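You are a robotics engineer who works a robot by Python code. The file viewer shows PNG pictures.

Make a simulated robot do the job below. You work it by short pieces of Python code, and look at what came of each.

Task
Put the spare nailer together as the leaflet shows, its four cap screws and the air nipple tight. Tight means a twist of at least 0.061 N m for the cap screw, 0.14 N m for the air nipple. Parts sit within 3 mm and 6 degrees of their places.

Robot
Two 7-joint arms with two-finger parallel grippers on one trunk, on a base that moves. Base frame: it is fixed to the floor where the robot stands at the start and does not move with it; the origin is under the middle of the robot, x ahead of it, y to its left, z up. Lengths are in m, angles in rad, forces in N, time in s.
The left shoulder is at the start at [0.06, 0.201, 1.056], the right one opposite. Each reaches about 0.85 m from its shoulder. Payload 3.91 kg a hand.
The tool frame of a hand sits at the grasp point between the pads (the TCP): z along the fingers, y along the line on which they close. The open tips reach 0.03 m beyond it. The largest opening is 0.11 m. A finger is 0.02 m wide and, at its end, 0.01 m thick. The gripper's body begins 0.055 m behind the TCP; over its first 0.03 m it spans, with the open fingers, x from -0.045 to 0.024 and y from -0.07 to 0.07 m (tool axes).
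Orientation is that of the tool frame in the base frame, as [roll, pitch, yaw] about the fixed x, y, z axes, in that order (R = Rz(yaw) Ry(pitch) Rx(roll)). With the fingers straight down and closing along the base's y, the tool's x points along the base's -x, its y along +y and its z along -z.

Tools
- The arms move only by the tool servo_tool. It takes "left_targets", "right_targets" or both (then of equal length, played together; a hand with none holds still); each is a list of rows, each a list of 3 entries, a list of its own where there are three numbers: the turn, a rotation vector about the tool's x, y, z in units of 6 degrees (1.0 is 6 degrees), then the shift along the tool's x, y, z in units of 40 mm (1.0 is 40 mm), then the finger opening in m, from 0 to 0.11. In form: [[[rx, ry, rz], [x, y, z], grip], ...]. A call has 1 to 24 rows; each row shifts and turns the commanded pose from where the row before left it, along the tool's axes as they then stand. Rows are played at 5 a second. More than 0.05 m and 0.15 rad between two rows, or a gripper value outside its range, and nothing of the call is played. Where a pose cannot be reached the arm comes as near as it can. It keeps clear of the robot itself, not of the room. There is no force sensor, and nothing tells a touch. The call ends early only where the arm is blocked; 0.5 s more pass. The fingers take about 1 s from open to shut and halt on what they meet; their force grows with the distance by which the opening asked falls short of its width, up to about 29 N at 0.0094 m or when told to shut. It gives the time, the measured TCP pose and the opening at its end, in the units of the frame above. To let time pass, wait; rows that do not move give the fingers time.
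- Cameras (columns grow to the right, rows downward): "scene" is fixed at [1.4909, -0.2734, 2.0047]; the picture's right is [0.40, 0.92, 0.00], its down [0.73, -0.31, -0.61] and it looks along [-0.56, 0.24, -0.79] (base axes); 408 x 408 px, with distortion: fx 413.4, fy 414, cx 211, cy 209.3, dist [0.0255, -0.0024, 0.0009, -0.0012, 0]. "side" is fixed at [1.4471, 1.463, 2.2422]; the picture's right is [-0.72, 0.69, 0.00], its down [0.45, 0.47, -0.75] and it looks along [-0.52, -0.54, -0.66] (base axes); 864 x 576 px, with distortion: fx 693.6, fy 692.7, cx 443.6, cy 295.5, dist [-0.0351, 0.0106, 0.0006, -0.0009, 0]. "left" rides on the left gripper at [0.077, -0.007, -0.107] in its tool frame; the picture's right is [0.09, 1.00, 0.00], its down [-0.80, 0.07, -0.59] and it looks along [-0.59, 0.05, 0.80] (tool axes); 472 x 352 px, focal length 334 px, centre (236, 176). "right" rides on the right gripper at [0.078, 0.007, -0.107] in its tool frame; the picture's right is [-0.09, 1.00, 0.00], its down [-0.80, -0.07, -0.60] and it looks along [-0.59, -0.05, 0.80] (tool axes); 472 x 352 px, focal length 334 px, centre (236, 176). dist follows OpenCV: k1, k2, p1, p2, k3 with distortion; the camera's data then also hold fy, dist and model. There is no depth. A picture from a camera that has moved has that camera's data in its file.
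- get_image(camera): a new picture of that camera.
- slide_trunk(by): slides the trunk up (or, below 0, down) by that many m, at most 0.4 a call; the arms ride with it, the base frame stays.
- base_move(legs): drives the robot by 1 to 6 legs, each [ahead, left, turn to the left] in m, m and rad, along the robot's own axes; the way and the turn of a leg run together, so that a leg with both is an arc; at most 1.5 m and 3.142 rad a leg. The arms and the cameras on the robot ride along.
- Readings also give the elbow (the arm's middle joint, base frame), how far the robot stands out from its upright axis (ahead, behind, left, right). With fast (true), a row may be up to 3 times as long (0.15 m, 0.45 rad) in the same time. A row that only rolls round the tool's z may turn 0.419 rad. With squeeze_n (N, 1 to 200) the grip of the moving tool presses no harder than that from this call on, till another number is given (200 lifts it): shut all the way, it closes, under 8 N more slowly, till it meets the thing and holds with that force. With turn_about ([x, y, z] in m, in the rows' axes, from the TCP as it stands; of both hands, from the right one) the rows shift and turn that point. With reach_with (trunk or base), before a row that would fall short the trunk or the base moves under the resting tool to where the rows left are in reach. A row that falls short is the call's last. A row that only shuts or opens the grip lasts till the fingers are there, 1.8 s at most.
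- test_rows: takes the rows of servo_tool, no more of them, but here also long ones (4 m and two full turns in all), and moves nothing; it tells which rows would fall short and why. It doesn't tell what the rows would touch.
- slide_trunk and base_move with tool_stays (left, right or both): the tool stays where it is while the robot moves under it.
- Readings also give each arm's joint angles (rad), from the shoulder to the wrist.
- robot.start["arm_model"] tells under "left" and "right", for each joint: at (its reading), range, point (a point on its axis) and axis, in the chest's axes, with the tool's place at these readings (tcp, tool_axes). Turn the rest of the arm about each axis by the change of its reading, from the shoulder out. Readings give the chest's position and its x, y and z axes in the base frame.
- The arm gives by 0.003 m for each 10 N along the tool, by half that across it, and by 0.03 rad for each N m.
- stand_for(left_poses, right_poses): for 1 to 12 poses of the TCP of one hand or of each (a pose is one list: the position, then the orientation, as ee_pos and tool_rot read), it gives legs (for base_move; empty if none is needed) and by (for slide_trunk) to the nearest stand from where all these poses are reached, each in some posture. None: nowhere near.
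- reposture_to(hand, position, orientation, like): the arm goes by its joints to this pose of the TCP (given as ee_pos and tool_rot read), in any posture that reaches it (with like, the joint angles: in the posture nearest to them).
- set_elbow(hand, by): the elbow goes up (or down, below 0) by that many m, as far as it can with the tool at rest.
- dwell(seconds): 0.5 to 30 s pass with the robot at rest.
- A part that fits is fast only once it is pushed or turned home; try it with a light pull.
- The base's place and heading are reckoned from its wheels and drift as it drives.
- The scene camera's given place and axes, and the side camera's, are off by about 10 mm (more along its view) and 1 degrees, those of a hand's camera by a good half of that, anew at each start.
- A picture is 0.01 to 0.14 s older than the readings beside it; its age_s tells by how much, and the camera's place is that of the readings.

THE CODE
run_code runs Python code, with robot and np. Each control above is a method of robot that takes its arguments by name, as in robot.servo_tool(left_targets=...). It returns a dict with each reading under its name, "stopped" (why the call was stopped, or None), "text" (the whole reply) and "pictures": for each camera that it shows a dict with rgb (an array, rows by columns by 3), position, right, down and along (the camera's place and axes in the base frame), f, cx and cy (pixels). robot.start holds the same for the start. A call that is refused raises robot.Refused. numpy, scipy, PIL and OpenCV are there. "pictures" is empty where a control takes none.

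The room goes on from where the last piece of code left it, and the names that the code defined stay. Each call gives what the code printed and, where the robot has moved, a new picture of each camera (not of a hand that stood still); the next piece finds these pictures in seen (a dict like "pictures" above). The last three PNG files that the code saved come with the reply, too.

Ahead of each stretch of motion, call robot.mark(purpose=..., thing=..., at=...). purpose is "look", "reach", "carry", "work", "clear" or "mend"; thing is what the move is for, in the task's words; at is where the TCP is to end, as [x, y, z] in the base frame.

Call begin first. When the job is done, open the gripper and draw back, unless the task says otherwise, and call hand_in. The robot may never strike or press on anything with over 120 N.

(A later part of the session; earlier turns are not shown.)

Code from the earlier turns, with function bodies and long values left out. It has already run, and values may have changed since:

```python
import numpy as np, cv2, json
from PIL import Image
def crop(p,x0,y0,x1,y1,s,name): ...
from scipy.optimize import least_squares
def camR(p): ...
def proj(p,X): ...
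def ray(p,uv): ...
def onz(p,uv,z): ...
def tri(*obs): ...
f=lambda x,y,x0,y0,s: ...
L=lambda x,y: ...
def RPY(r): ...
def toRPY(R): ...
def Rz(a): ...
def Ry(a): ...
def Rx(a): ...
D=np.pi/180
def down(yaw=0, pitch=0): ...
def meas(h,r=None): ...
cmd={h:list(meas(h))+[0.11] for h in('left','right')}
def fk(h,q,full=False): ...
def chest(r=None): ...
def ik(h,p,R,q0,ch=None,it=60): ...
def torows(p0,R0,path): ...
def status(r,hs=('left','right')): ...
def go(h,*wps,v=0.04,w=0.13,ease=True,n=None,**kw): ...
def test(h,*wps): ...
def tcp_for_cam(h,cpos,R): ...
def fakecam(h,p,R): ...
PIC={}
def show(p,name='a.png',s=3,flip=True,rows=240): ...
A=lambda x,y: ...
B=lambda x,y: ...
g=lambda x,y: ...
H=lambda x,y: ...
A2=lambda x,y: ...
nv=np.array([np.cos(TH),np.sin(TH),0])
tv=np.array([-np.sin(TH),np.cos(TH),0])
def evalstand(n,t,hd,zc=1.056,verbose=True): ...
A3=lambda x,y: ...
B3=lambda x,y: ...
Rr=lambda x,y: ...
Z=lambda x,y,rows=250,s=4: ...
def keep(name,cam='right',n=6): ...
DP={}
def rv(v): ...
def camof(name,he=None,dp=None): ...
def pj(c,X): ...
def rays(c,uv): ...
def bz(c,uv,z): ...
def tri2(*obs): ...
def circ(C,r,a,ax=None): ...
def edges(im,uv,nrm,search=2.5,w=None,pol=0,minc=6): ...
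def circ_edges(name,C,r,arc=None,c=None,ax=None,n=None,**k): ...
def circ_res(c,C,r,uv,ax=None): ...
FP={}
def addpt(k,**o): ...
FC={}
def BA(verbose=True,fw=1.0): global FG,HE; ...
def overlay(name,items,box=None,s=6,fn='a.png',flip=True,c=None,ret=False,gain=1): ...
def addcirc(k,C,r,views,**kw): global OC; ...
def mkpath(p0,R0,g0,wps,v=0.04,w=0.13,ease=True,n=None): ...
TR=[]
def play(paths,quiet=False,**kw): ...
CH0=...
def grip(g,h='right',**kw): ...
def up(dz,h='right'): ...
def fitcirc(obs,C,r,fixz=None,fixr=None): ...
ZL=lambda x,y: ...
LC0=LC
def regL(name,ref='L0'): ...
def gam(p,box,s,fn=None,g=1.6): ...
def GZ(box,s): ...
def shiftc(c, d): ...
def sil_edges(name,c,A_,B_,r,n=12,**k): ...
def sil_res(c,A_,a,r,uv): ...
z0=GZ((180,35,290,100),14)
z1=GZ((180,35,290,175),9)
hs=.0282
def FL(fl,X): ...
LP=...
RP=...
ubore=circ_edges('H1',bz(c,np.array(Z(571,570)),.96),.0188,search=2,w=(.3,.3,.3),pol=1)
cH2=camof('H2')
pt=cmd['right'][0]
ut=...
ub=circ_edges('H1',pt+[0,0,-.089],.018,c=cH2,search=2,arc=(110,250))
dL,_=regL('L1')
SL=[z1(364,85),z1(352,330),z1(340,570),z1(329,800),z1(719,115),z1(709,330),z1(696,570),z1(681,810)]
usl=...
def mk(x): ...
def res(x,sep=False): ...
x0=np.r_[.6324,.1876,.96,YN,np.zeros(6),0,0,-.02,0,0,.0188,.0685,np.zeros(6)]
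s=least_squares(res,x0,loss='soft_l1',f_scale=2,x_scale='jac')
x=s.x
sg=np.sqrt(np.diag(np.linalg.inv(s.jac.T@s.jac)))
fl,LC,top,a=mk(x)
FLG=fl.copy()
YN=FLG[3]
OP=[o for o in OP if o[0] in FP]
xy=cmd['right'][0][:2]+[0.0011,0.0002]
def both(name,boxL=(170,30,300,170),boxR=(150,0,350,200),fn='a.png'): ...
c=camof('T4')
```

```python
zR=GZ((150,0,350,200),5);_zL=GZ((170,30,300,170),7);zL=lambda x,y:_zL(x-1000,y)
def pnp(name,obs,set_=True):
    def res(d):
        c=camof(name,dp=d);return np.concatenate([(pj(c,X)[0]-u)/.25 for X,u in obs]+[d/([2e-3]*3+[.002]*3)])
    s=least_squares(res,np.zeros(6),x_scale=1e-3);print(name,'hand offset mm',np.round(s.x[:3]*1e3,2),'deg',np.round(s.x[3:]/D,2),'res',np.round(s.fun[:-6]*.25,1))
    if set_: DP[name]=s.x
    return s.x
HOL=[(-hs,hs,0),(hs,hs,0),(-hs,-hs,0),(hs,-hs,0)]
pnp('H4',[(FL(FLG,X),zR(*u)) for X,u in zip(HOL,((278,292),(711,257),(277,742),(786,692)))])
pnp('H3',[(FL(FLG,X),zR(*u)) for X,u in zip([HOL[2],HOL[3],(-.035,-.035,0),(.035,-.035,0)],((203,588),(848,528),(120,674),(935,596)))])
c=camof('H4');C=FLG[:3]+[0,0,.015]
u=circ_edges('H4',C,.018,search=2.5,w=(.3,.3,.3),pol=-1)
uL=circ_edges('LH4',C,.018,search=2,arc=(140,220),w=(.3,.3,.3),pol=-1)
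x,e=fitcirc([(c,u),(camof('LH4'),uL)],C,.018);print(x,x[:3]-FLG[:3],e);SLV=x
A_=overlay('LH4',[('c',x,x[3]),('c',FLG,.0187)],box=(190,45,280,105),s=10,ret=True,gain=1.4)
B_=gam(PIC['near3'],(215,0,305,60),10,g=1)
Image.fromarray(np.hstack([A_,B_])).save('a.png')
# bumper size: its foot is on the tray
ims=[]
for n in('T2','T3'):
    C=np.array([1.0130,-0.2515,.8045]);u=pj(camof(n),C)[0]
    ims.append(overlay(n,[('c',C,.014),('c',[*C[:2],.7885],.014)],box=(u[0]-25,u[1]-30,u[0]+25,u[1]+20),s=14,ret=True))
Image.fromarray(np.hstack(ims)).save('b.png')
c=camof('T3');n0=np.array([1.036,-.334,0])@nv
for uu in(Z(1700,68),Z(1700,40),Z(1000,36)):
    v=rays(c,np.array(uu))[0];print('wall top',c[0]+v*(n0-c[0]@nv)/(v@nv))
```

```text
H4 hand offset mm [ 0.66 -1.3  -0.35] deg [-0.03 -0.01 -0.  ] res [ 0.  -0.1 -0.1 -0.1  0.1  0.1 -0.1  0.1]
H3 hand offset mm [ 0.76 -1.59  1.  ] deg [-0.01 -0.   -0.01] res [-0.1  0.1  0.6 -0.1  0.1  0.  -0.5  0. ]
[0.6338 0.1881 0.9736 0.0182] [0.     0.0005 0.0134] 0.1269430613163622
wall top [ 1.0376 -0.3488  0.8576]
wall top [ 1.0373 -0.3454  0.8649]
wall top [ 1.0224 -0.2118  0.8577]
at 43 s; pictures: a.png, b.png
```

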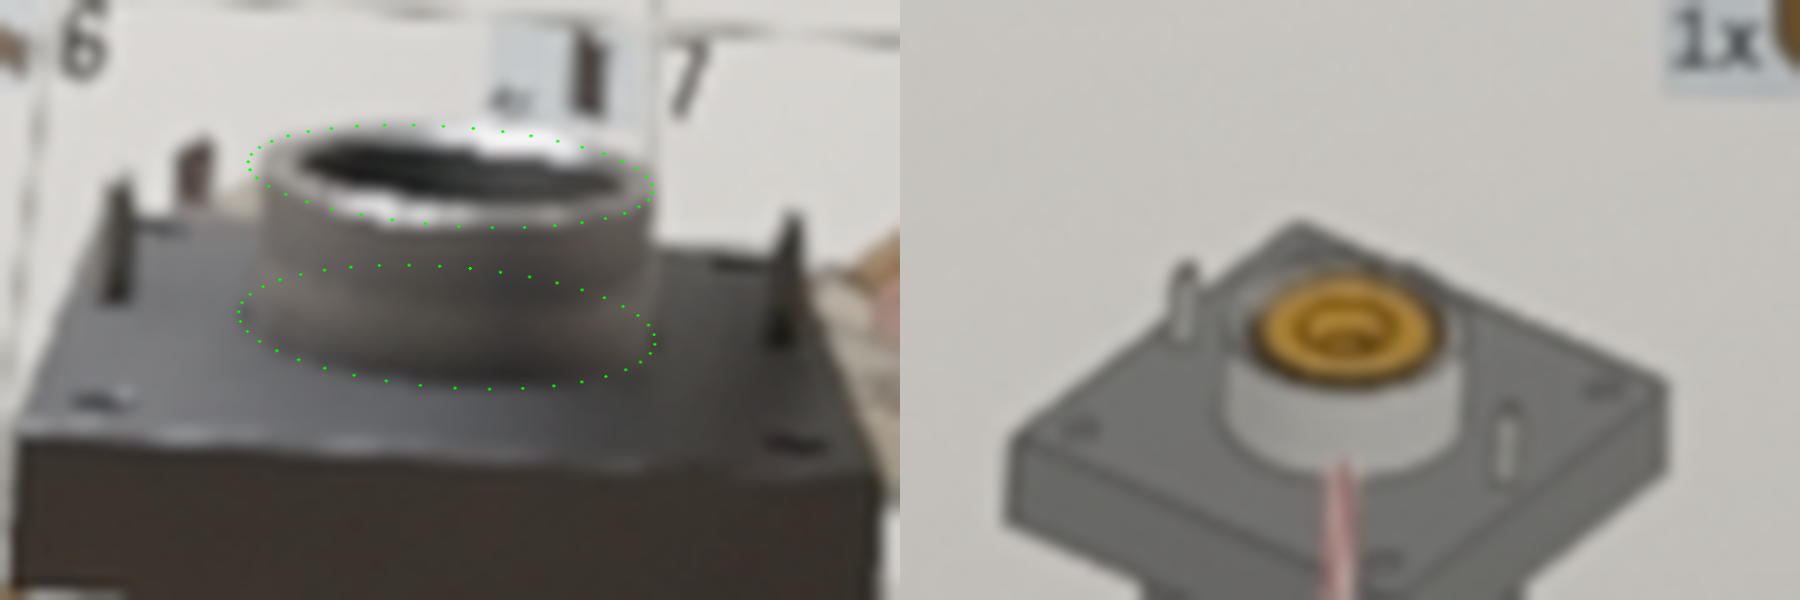

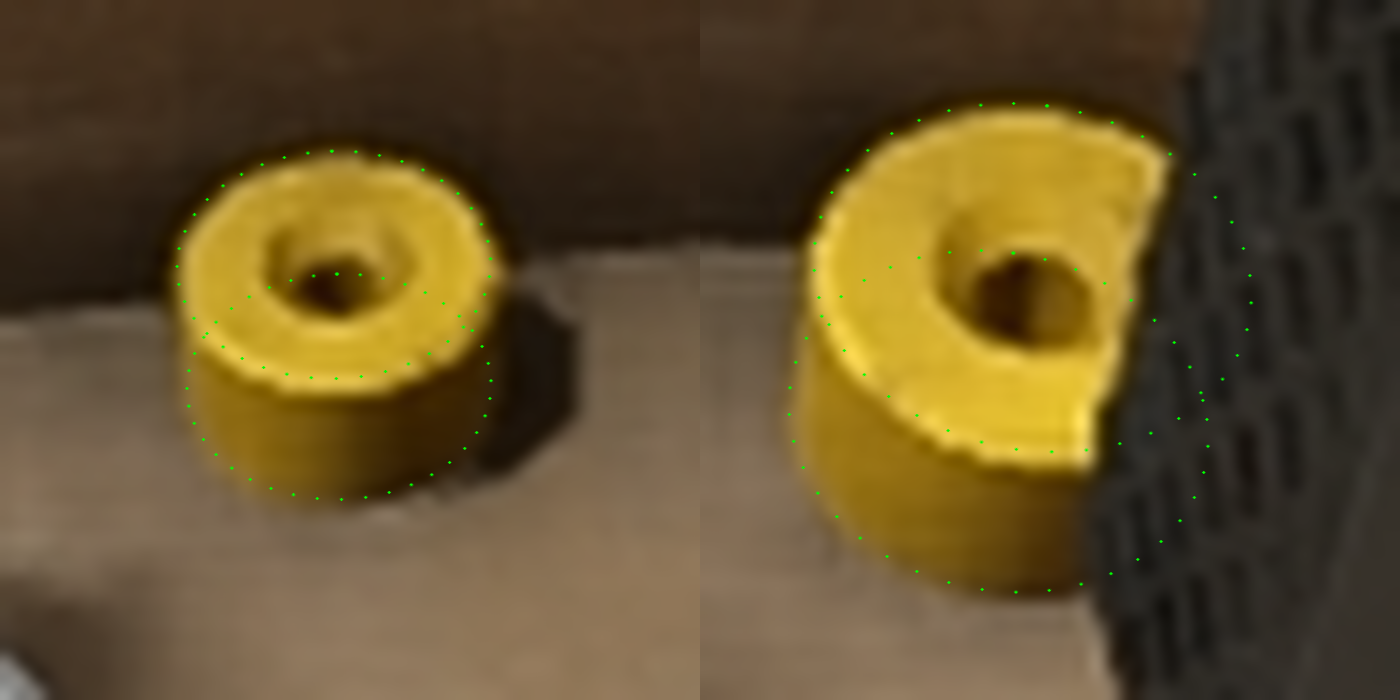

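```python
YT=6.7*D;ZT=0.7885
pb=np.array([1.0120,-0.2515])
robot.mark(purpose='reach',thing='yellow bumper',at=[*pb,0.8285])
go('right',([0.68,0.04,1.06],down(70*D),0.042),([0.85,-0.18,1.0],down(25*D)),([1.003,-0.2515,0.92],down(YT)),([1.010,-0.2515,0.865],down(YT)),v=[.04,.045,.04,.025])
p=keep('B1');show(p,'a.png',4,rows=250)
```

```text
right cmd [ 1.01   -0.2515  0.865 ] err [ 0.7 -0.6  2. ] [-0.22  0.15 -0.02] fk [-1.2 -0.7  2. ] [ 0.05  0.2  -0.02] gap 0.0424 q [ 1.36  0.87 -0.73  0.86  0.65  1.24 -0.33] ch 1.0550 t 46.7
at 47 s; pictures: scene, right, side, a.png
```

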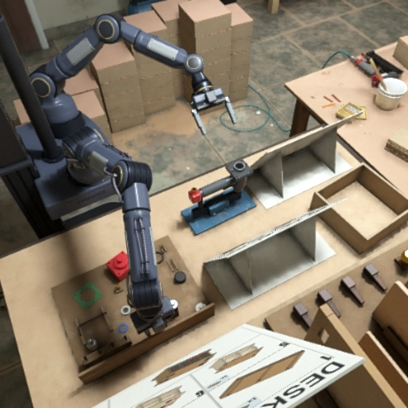

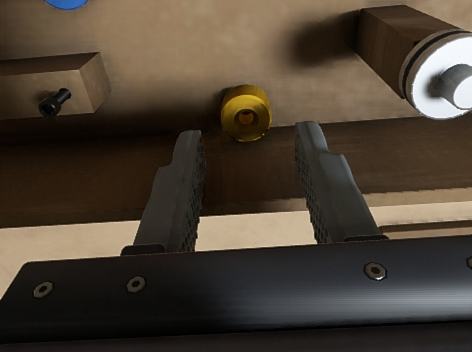

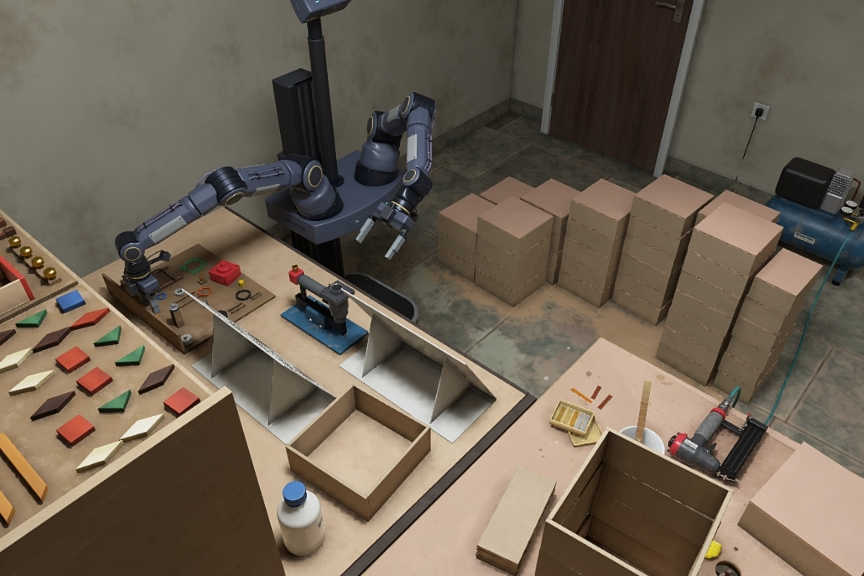

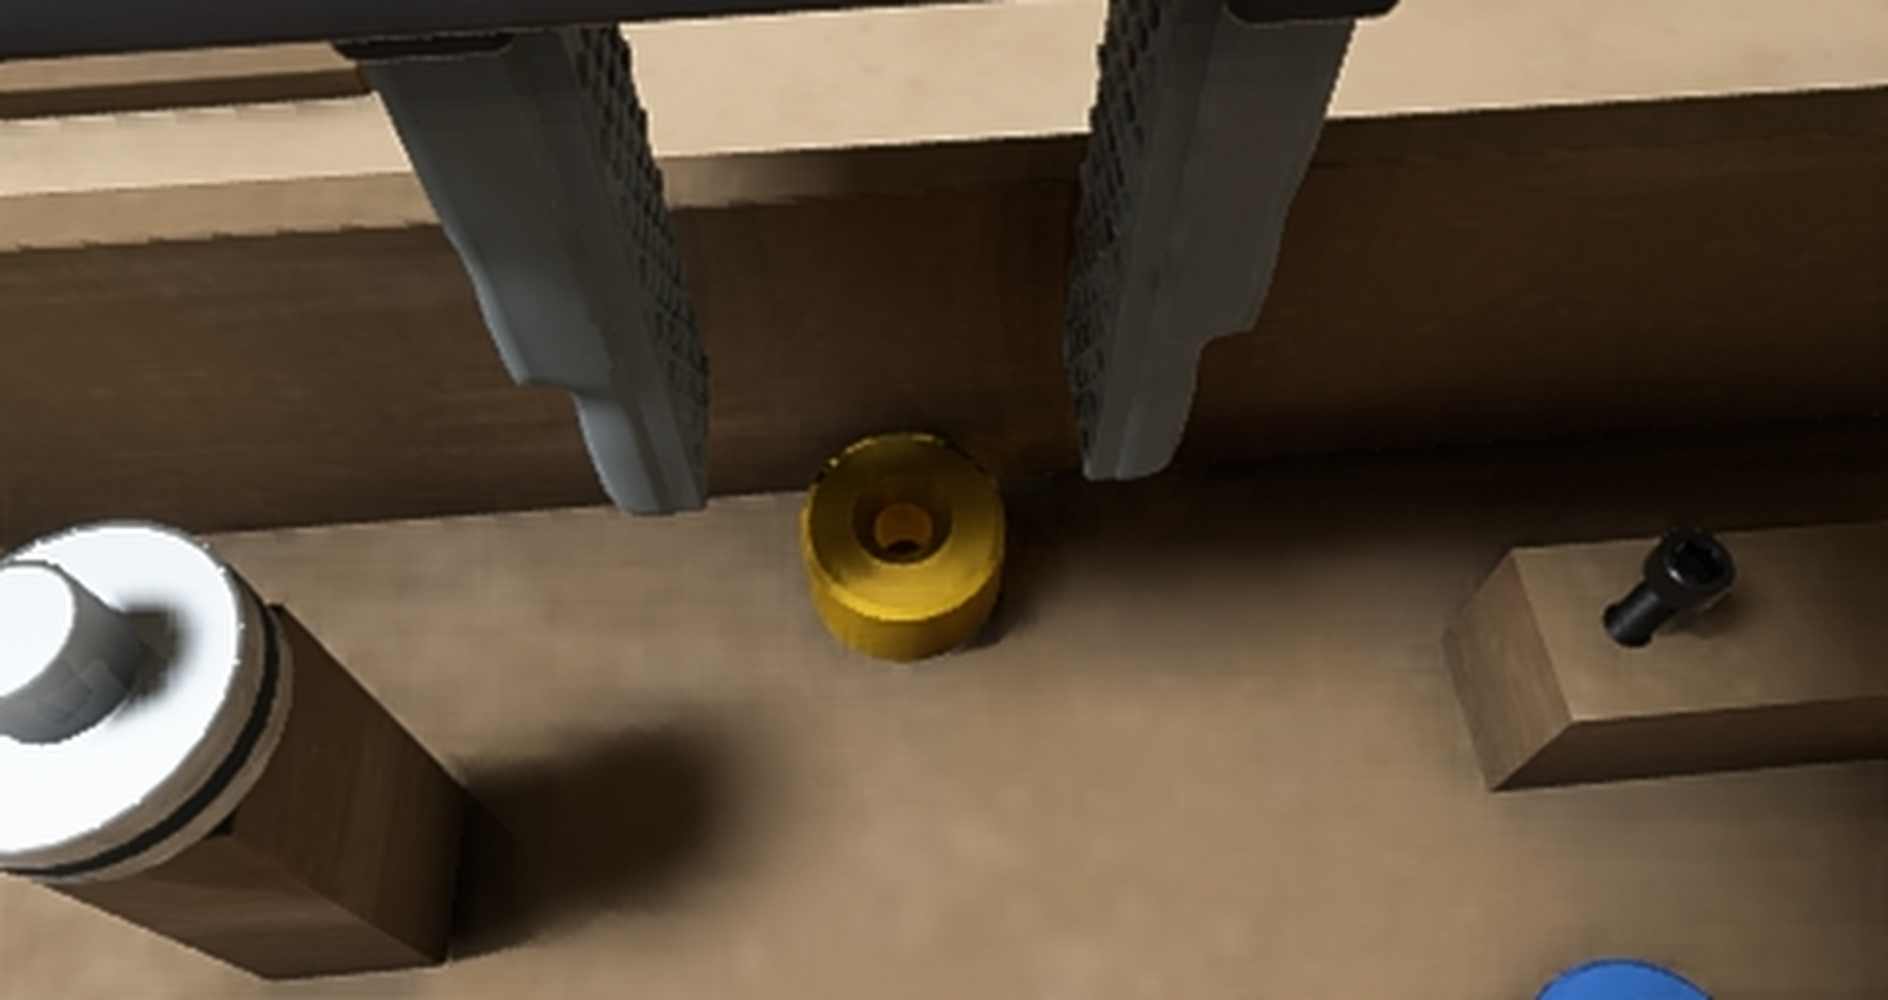

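```python
def addobs(n,**o):
    for k,u in o.items(): OP.append((k,n,np.array(Z(*u))))
addobs('B1',blk1=(1491,791),blk2=(1573,721),pst=(269,980),s4=(1698,561))
addobs('T5',blk1=(1622,343),blk2=(1697,238),s4=(1806,109))
addpt('blk3',B1=(1513,549),T5=(1665,140),T3=(1544,309),T2=(1137,85))
addpt('pst2',B1=(445,962),T3=(866,471))
FP.pop('bump');OP=[o for o in OP if o[0] in FP]
C=bz(camof('B1'),np.array(Z(904,524)),.8035)
addcirc('bump',C,.014,['T1','T2','B1'],search=2,w=(.5,.5,-1),pol=-1,arc=(-100,100))
BA();print(FC);print({k:FP[k] for k in FP})
C=FC['bump'];overlay('B1',[('c',C,C[3]),('c',[C[0],C[1],ZT],C[3])],box=(205,70,290,150),s=10,gain=1.4)
```

```text
HE t [ 0.0808  0.003  -0.109 ] +- [0.0006 0.0004 0.0011] rot deg [-0.9031  0.6424 -0.1119] +- [0.1303 0.1318 0.0881] FG [0.0095 0.001  0.03  ]
rms pt 0.24403384538066802 finger [ 0.6  0.4 -0.2  0.2 -0.1 -0.3 -0.1  0.1 -0.2  0.1 -0.2 -1.6 -0.3  0.   0.6  0.3]
B1 [0.38 0.17 0.28] [-0.06 -0.02  0.04]
T1 [-0.04  0.41 -0.07] [0.06 0.05 0.13]
T2 [ 0.22 -0.14  0.16] [-0.06 -0.18  0.07]
T3 [-0.01 -0.13 -0.13] [-0.16  0.02 -0.07]
T4 [-0.09 -0.15 -0.05] [ 0.19  0.07 -0.11]
T5 [-0.49 -0.13 -0.18] [ 0.    0.03 -0.05]
{'slv_o': array([ 0.9127, -0.2162,  0.856 ,  0.0183]), 'blue_o': array([ 0.9461, -0.3433,  0.7915,  0.0148]), 'blue_i': array([ 0.9465, -0.3434,  0.7912,  0.0096]), 'muf_o': array([ 0.8959, -0.3206,  0.7946,  0.0149]), 'muf_i': array([ 0.8958, -0.3204,  0.7949,  0.0086]), 'gas_i': array([ 0.795 , -0.4193,  0.7892,  0.0244]), 'pist': array([ 0.9706, -0.1827,  0.8591,  0.0146]), 'bump': array([ 1.013 , -0.2517,  0.8032,  0.0144])}
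{'g1': array([ 0.8311, -0.4328,  0.7919]), 'g2': array([ 0.8236, -0.4081,  0.7876]), 'g3': array([ 0.8102, -0.3819,  0.7902]), 'g4': array([ 0.78  , -0.4554,  0.7901]), 'g5': array([ 0.7675, -0.4306,  0.7899]), 'c1': array([ 0.7833, -0.3059,  0.8247]), 'c2': array([ 0.7636, -0.2533,  0.8212]), 'blk1': array([ 0.9824, -0.333 ,  0.7878]), 'blk2': array([ 0.982 , -0.332 ,  0.8179]), 'pst': array([ 0.9555, -0.1747,  0.7877]), 'ptop': array([ 0.9689, -0.1836,  0.8713]), 'spr': array([ 0.8665, -0.2053,  0.8021]), 's4': array([ 0.9939, -0.3414,  0.8371]), 's3': array([ 0.9989, -0.3814,  0.8367]), 'blk3': array([ 1.0042, -0.3304,  0.8172]), 'pst2': array([ 0.9584, -0.1954,  0.7866])}
at 47 s; pictures: a.png
```

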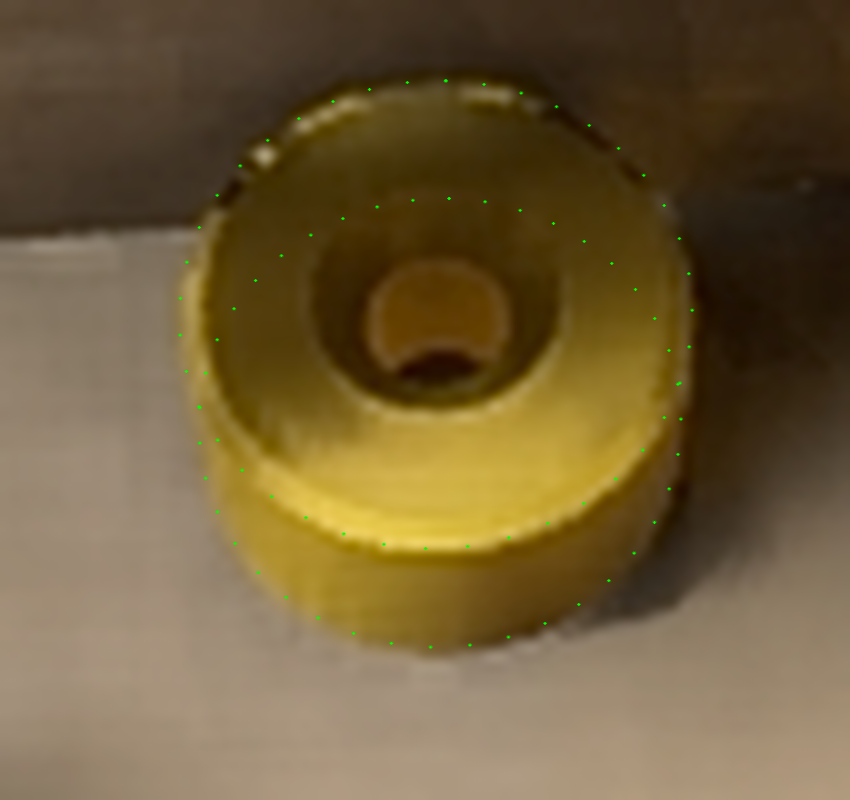

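```python
ZT=0.788
pg=np.array([1.0120,-0.2519,0.8275])
go('right',(pg+[0,0,.012],None),(pg,None),v=[.02,.008],quiet=True)
grip(0.0,squeeze_n=15)
keep('B2')
robot.mark(purpose='carry',thing='yellow bumper',at=[*SLV[:2],1.006])
BX=SLV[:2]+[-0.0006,0.0006]
go('right',(pg+[-0.003,0,.03],None),([0.99,-0.25,0.925],down(YT)),([0.84,-0.18,1.01],down(30*D)),([0.69,0.05,1.06],down(70*D)),([*BX,1.045],down(YN)),([*BX,1.021],down(YN)),v=[.02,.035,.045,.045,.04,.012])
both('H5')
```

```text
right cmd [ 1.012  -0.2519  0.8275] err [ 0.3 -1.4  2.4] [ 0.13  0.13 -0.08] fk [-0.7 -2.   3.3] [0.2  0.09 0.02] gap 0.0279 q [ 1.39  0.93 -0.7   0.84  0.66  1.18 -0.34] ch 1.0550 t 49.1 
right cmd [0.6332 0.1887 1.021 ] err [-0.7  0.7  1.9] [-0.12  0.02 -0.17] fk [ 0.2 -1.9  3.7] [ 0.15 -0.09 -0.17] gap 0.0279 q [ 0.2   0.54 -0.37  1.17 -0.12  1.29 -0.48] ch 1.0558 t 54.0 
left shift [-0.4392  0.3835]
at 54 s; pictures: scene, right, side, a.png
```

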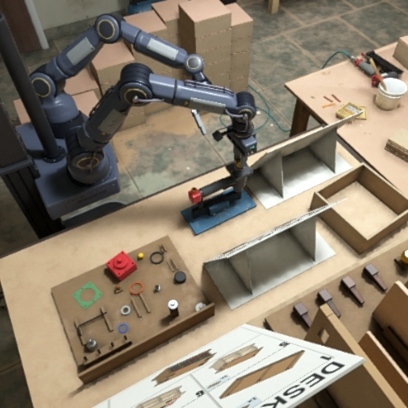

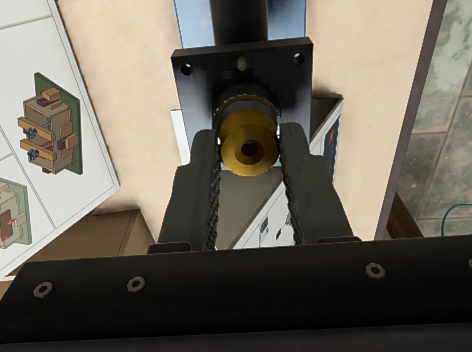

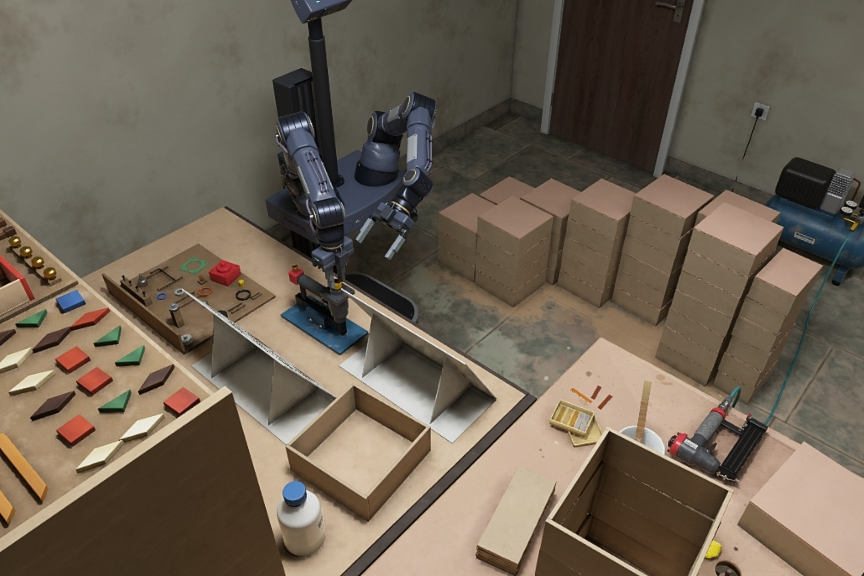

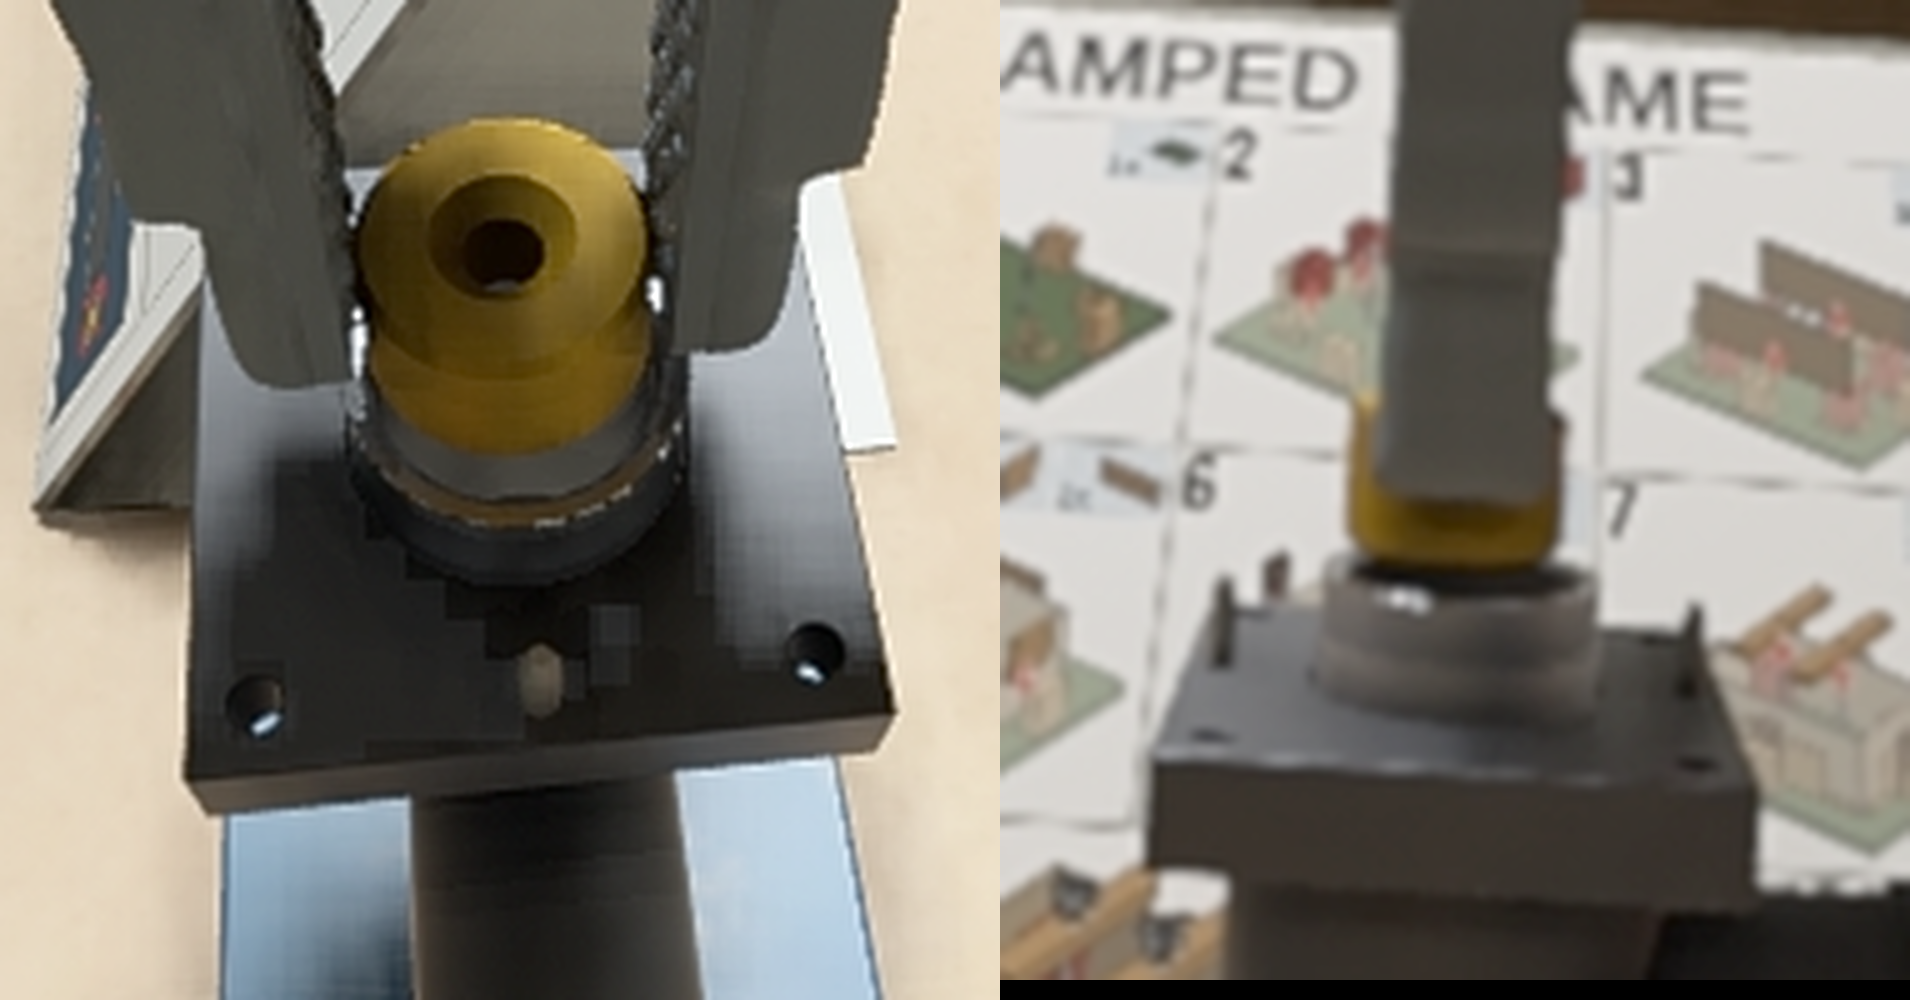

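```python
def axis_xy(*obs):
    # obs: (picture, left silhouette px, right silhouette px) of an upright round part
    A=[];b=[]
    for n,u1,u2 in obs:
        c=camof(n);az=[np.arctan2(*rays(c,np.array(u))[0][[1,0]]) for u in(u1,u2)]
        m=az[0]+((az[1]-az[0]+np.pi)%(2*np.pi)-np.pi)/2;nn=np.array([-np.sin(m),np.cos(m)]);A.append(nn);b.append(nn@c[0][:2])
    return np.linalg.lstsq(np.array(A),np.array(b),rcond=None)[0]
def zat(n,u,xy,off=0):
    c=camof(n);v=rays(c,np.array(u))[0];d=np.linalg.norm(np.array(xy[:2])-c[0][:2])+off
    return c[0][2]+v[2]*d/np.linalg.norm(v[:2])
def nt(d): return np.round(np.array([np.dot(d[:2],nv[:2]),np.dot(d[:2],tv[:2])])*1e3,2)
pnp('H5',[(FL(FLG,X),zR(*u)) for X,u in zip([HOL[2],HOL[3],(-.035,-.035,0),(.035,-.035,0)],((256,704),(816,651),(185,776),(895,709)))])
c=camof('H5');C=bz(c,zR(503,248),.9975)
u=circ_edges('H5',C,.0143,search=2,w=(.5,.5,-1),pol=-1,arc=(-70,70));u2=circ_edges('H5',[*C[:2],.982],.0135,search=3,w=(.5,.5,-1),pol=-1,arc=(120,240))
cl=camof('LH5');us=sil_edges('LH5',cl,[*C[:2],.986],[*C[:2],.993],.0143,n=6,search=3,w=(.3,.3,.3),pol=1)
def res(x): return np.r_[circ_res(c,x[:3],x[3],u),sil_res(cl,x[:3],np.array([0,0,1.]),x[3],us),(x[3]-.0143)/2e-4]
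x=least_squares(res,np.r_[C,.0143],loss='soft_l1',f_scale=.3,x_scale=1e-3).x;print(x,'off',nt(x[:2]-SLV[:2]),'foot z',zat('LH5',zL(1450,567),x,-.013))
print(nt(axis_xy(('H5',zR(358,250),zR(648,240)),('LH5',zL(1349,490),zL(1560,500)))-SLV[:2]),nt(axis_xy(('H5',zR(346,400),zR(688,385)),('LH5',zL(1321,610),zL(1596,625)))-SLV[:2]))
```

```text
H5 hand offset mm [ 0.15 -0.76 -0.47] deg [ 0.01 -0.01  0.06] res [-0.1  0.5  0.1  0.4 -0.  -0.6 -0.  -0.3]
[0.6331 0.1889 0.996  0.0139] off [-0.57  0.91] foot z 0.9778144200751444
[-0.64  0.82] [ 0.09 -0.69]
at 54 s; pictures: none, as the robot has not moved
```

```python
def dnt(n=0,t=0,z=0,h='right'): return cmd[h][0]+(n*nv+t*tv+np.array([0,0,z]))*1e-3
p0=dnt(.6,-1.2,0)
go('right',(p0+[0,0,-.002],None),(p0+[0,0,-.0155],None),v=[.002,.005])
both('H6',fn='b.png')
robot.mark(purpose='clear',thing='yellow bumper',at=(p0+[0,0,.03]).tolist())
grip(0.036,quiet=True)
go('right',(p0+[0,0.0,.03],None),v=0.025)
both('H7')
```

```text
right cmd [0.6339 0.1875 1.0055] err [-1.8  1.3  3.2] [-0.    0.03 -0.17] fk [-0.6 -2.1  4.8] [ 0.16  0.05 -0.09] gap 0.0279 q [ 0.21  0.55 -0.37  1.2  -0.12  1.25 -0.48] ch 1.0558 t 55.2 
left shift [-0.3616  0.2995]
right cmd [0.6339 0.1875 1.051 ] err [ 1.2 -1.   4.1] [ 0.05  0.1  -0.12] fk [-0.5 -2.5  4.8] [ 0.19  0.07 -0.11] gap 0.0358 q [ 0.18  0.51 -0.37  1.12 -0.13  1.37 -0.48] ch 1.0558 t 57.0 
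left shift [-0.2395  0.2297]
at 57 s; pictures: scene, right, side, b.png, a.png
```

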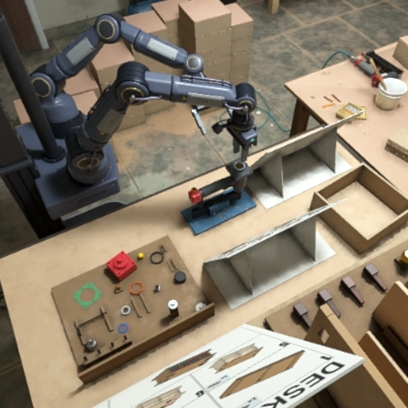

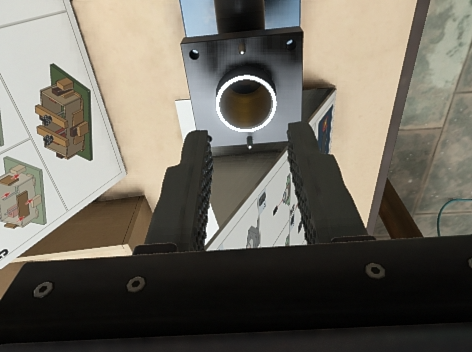

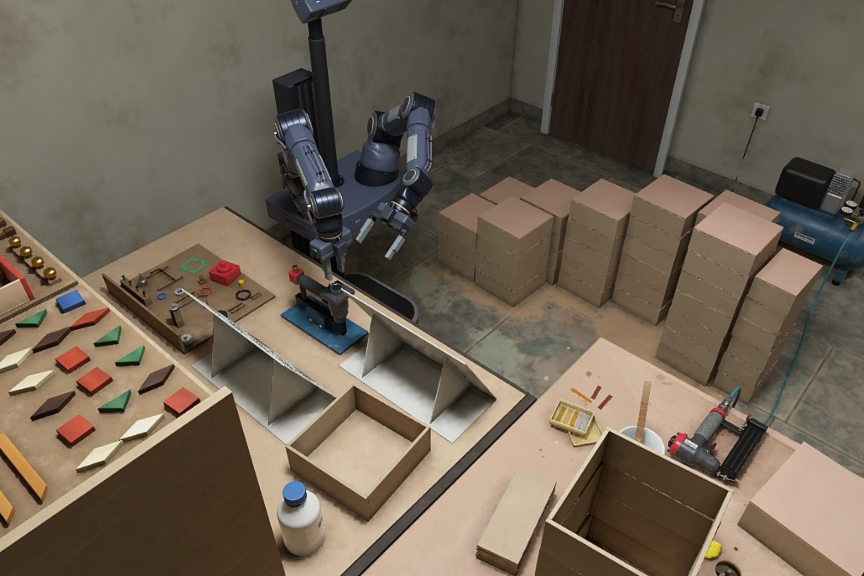

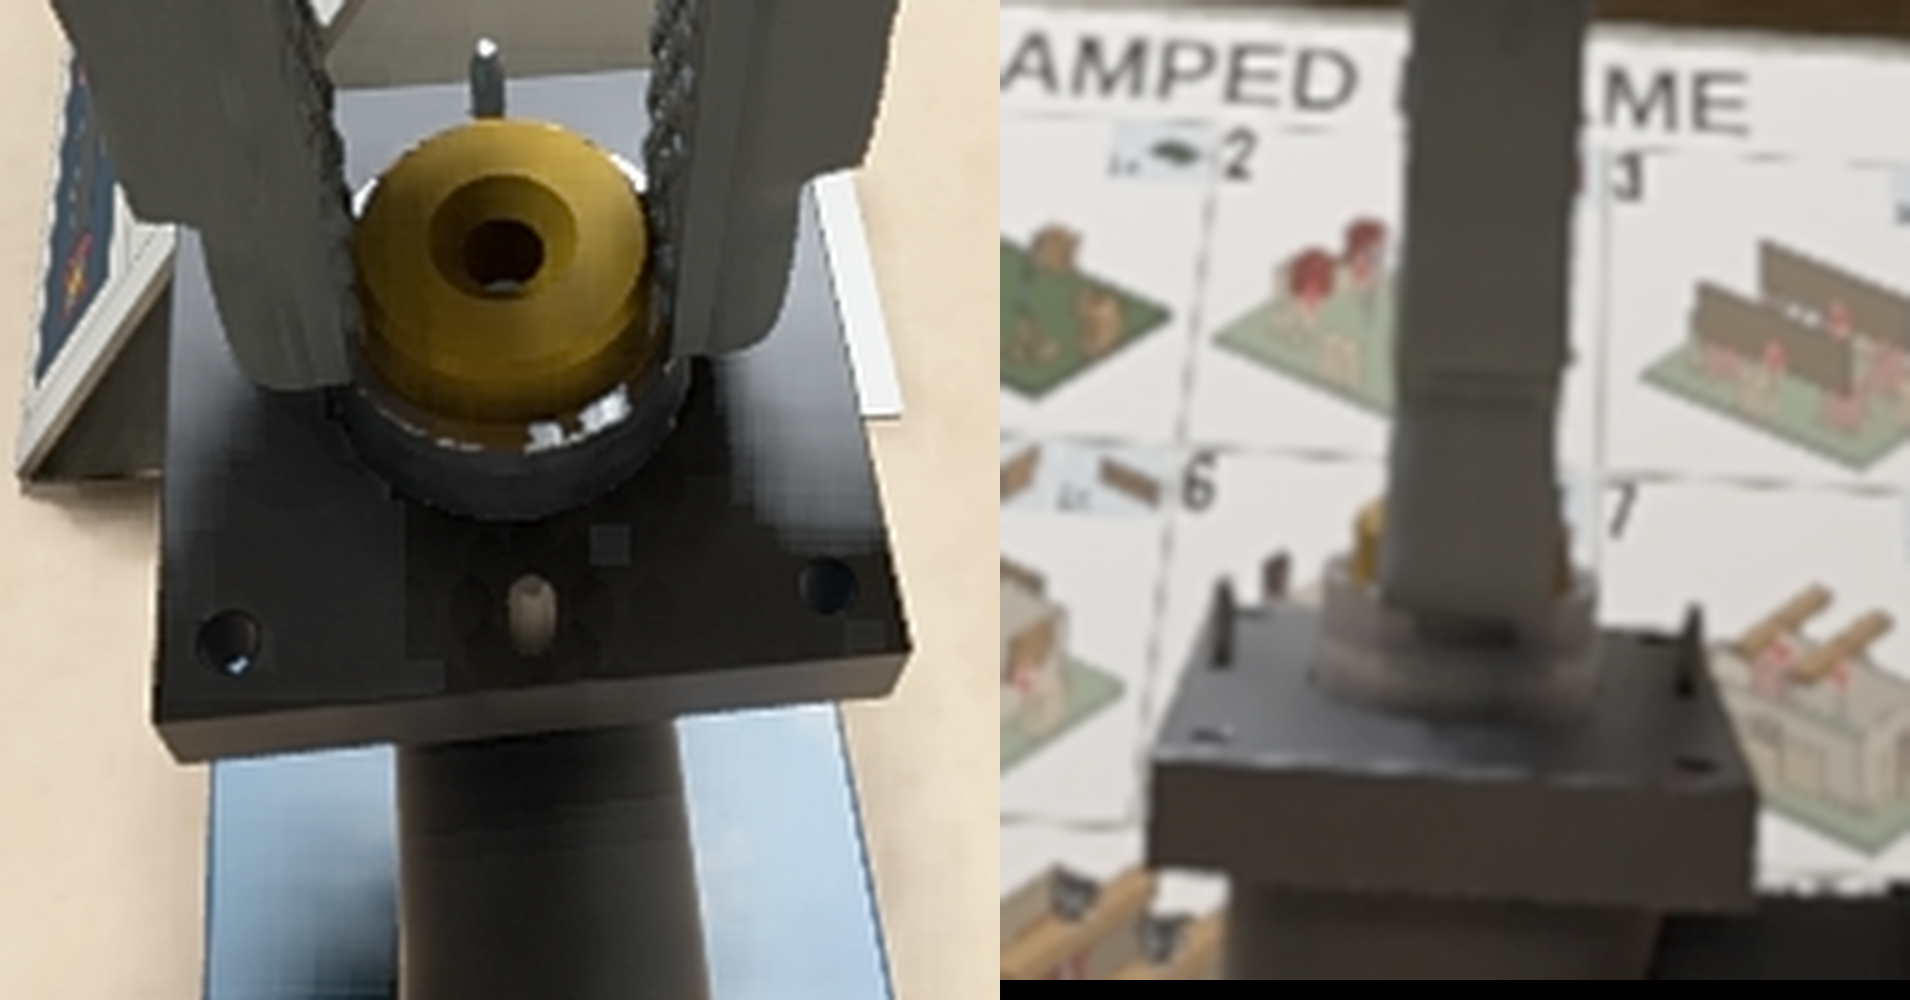

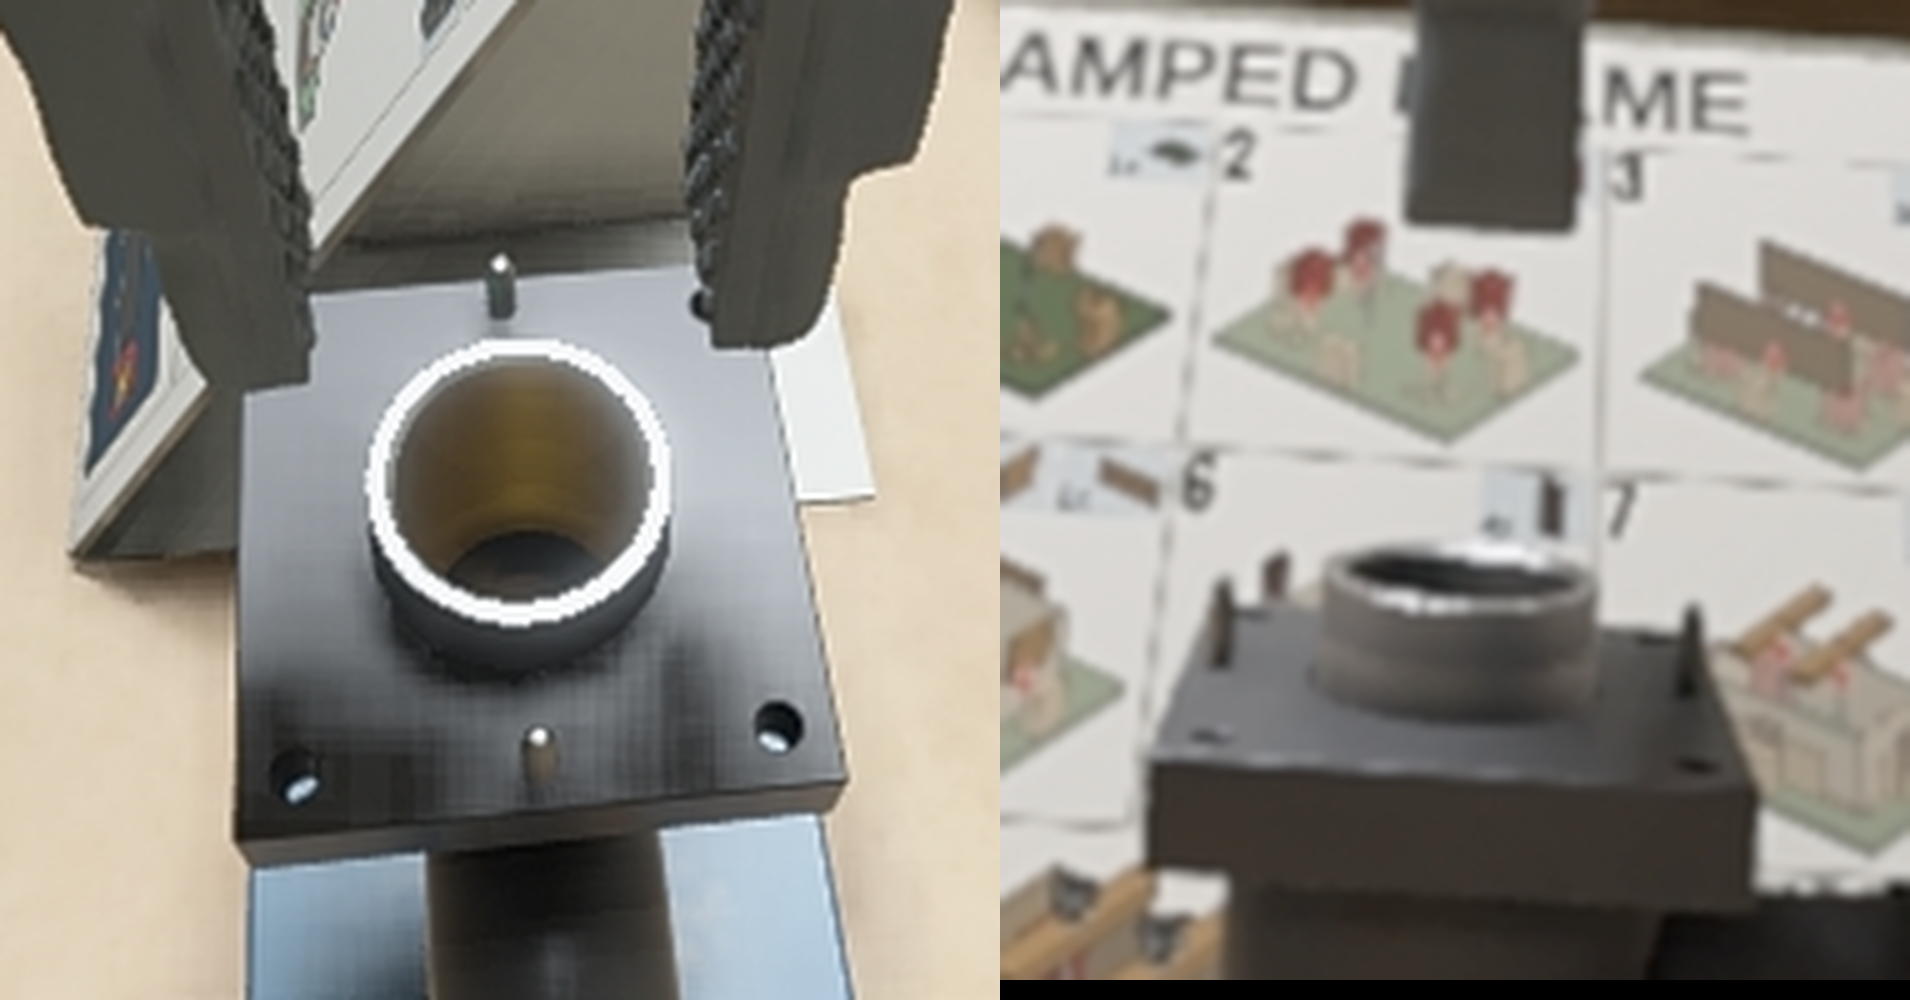

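```python
pnp('H7',[(FL(FLG,X),zR(*u)) for X,u in zip([HOL[2],HOL[3],(-.035,-.035,0),(.035,-.035,0)],((295,773),(779,726),(236,837),(846,777)))])
pnp('H6',[(FL(FLG,X),zR(*u)) for X,u in zip([HOL[2],HOL[3],(-.035,-.035,0),(.035,-.035,0)],((229,640),(828,584),(154,722),(913,649)))])
print('bumper top z',zat('H7',zR(522,530),SLV,.0148),'empty',zat('H4',zR(512,535),SLV,.0148))
for n,u,g in(('LH4',(1490,343),.05),('LH5',(1462,501),.028),('LH6',(1466,611),.028),('LH7',(1490,228),.036)):
    print(n,'tip z',zat(n,zL(*u),SLV,-g/2-.004),'cmd',PIC[n]['cmdR'][0][2]-.03)
for t in TR: print(np.round((t[3]-t[1])*1e3,1),np.round((CH0[0]+CH0[1]@t[5]-t[1])*1e3,1),t[7],t[1])
```

```text
H7 hand offset mm [-0.33 -1.02  1.24] deg [ 0.   -0.    0.03] res [-0.2  0.4  0.1  0.4  0.1 -0.5 -0.1 -0.3]
H6 hand offset mm [ 0.06 -1.03  0.62] deg [-0.01  0.01 -0.03] res [-0.2 -0.   0.1 -0.1  0.2  0.1 -0.1  0. ]
bumper top z 0.9178260113792174 empty 0.9030960415782059
LH4 tip z 1.0077951561214438 cmd 1.01
LH5 tip z 0.986889589931951 cmd 0.9909999999999999
LH6 tip z 0.973809590743511 cmd 0.9754999999999998
LH7 tip z 1.0204689314415796 cmd 1.021
[-0.8  0.3  0.9] [-2.2 -2.1  1.8] [ 0.2283 -0.3632  1.0557] [ 0.9125 -0.2159  0.876 ]
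[-0.6  0.   0.9] [-1.5 -1.7  2.1] [ 0.2283 -0.3632  1.0557] [ 0.9125 -0.2159  0.876 ]
[0.6 1.1 0.8] [ 0.3 -1.8  2.8] [ 0.2275 -0.3636  1.0558] [0.685 0.135 1.1  ]
[ 1.3 -0.6 -0.4] [-0.8 -1.6  2.5] [ 0.2274 -0.3635  1.0558] [0.6324 0.1876 1.062 ]
[ 0.9 -0.7  2.5] [ 0.2 -2.3  4.7] [ 0.2272 -0.3635  1.0563] [0.6335 0.1878 0.992 ]
[-0.1  0.   1.8] [ 0.6 -2.2  4. ] [ 0.226  -0.3625  1.0563] [0.6335 0.1878 0.992 ]
[ 0.5 -0.6  2.1] [ 1.1 -2.6  3.8] [ 0.2265 -0.3623  1.0563] [0.6335 0.1878 1.04  ]
[ 0.7 -0.6  2. ] [-1.2 -0.7  2. ] [ 0.2279 -0.3637  1.055 ] [ 1.01   -0.2515  0.865 ]
[ 0.8 -0.6  0.6] [-0.8 -1.4  3.2] [ 0.2278 -0.3637  1.055 ] [ 1.012  -0.2519  0.8275]
[ 0.3 -1.4  2.4] [-0.7 -2.   3.3] [ 0.2278 -0.3637  1.055 ] [ 1.012  -0.2519  0.8275]
[-0.7  0.7  1.9] [ 0.2 -1.9  3.7] [ 0.2264 -0.3633  1.0558] [0.6332 0.1887 1.021 ]
[-1.8  1.3  3.2] [-0.6 -2.1  4.8] [ 0.2262 -0.3634  1.0558] [0.6339 0.1875 1.0055]
[-0.1  0.1  2.3] [ 0.5 -2.2  3.5] [ 0.2264 -0.3633  1.0557] [0.6339 0.1875 1.0055]
[ 1.2 -1.   4.1] [-0.5 -2.5  4.8] [ 0.2264 -0.3634  1.0558] [0.6339 0.1875 1.051 ]
at 57 s; pictures: none, as the robot has not moved
```

```python
def rebase(d,h='right'): cmd[h][0]=cmd[h][0]+np.array(d)*1e-3
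rebase([-.2,0,3.3])
dF=np.array([.6334,.1885,.9623])-FLG[:3];FLG[:3]+=dF;SLV[:3]+=dF;SLV[:2]+=-0.0003*tv[:2];LC=(LC[0]+dF,LC[1],LC[2]);ZF=FLG[2];TIP=.0315
q=PIC['B1']['cmd'];PIC['B1']['cmd']=(q[0]+[0,0,.0017],q[1],q[2]);BA();print(FC['pist'],FP['ptop'],FP['pst'],FP['blk1'])
pp=FC['pist'][:2]
robot.mark(purpose='reach',thing='piston',at=[*pp,0.896])
go('right',([0.68,0.04,1.06],down(70*D),0.026),([0.85,-0.15,1.0],down(28*D)),([*(pp-[.008,0]),0.95],down(12*D)),([*pp,0.925],down(12*D)),v=[.04,.045,.035,.02])
p=keep('P1');gam(p,(170,40,330,200),6,'a.png',g=1.2)
```

```text
HE t [ 0.0811  0.0031 -0.1089] +- [0.0006 0.0004 0.0011] rot deg [-0.7757  0.6798 -0.0989] +- [0.1322 0.1339 0.0889] FG [0.0095 0.001  0.03  ]
rms pt 0.24552886293797238 finger [ 0.6  0.4 -0.2  0.3 -0.1 -0.3 -0.   0.  -0.2  0.1 -0.2 -1.5 -0.3 -0.   0.6  0.3]
B1 [ 0.2   0.2  -0.48] [-0.05 -0.02  0.05]
T1 [-0.12  0.47 -0.19] [0.08 0.07 0.14]
T2 [ 0.2  -0.11  0.19] [-0.04 -0.18  0.09]
T3 [-0.02 -0.11  0.13] [-0.18  0.02 -0.07]
T4 [ 0.05 -0.15  0.26] [ 0.16  0.07 -0.11]
T5 [-0.33 -0.26  0.05] [-0.02  0.01 -0.04]
[ 0.9706 -0.1828  0.8597  0.0146] [ 0.9688 -0.1837  0.8719] [ 0.9553 -0.1749  0.7888] [ 0.9822 -0.3329  0.789 ]
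right cmd [ 0.9706 -0.1828  0.925 ] err [-0.5 -1.  -1.5] [0.08 0.08 0.01] fk [-1.5 -1.2 -0.9] [0.18 0.01 0.  ] gap 0.026 q [ 1.14  0.68 -0.76  1.05  0.52  1.22 -0.3 ] ch 1.0556 t 60.8
at 61 s; pictures: scene, right, side, a.png
```

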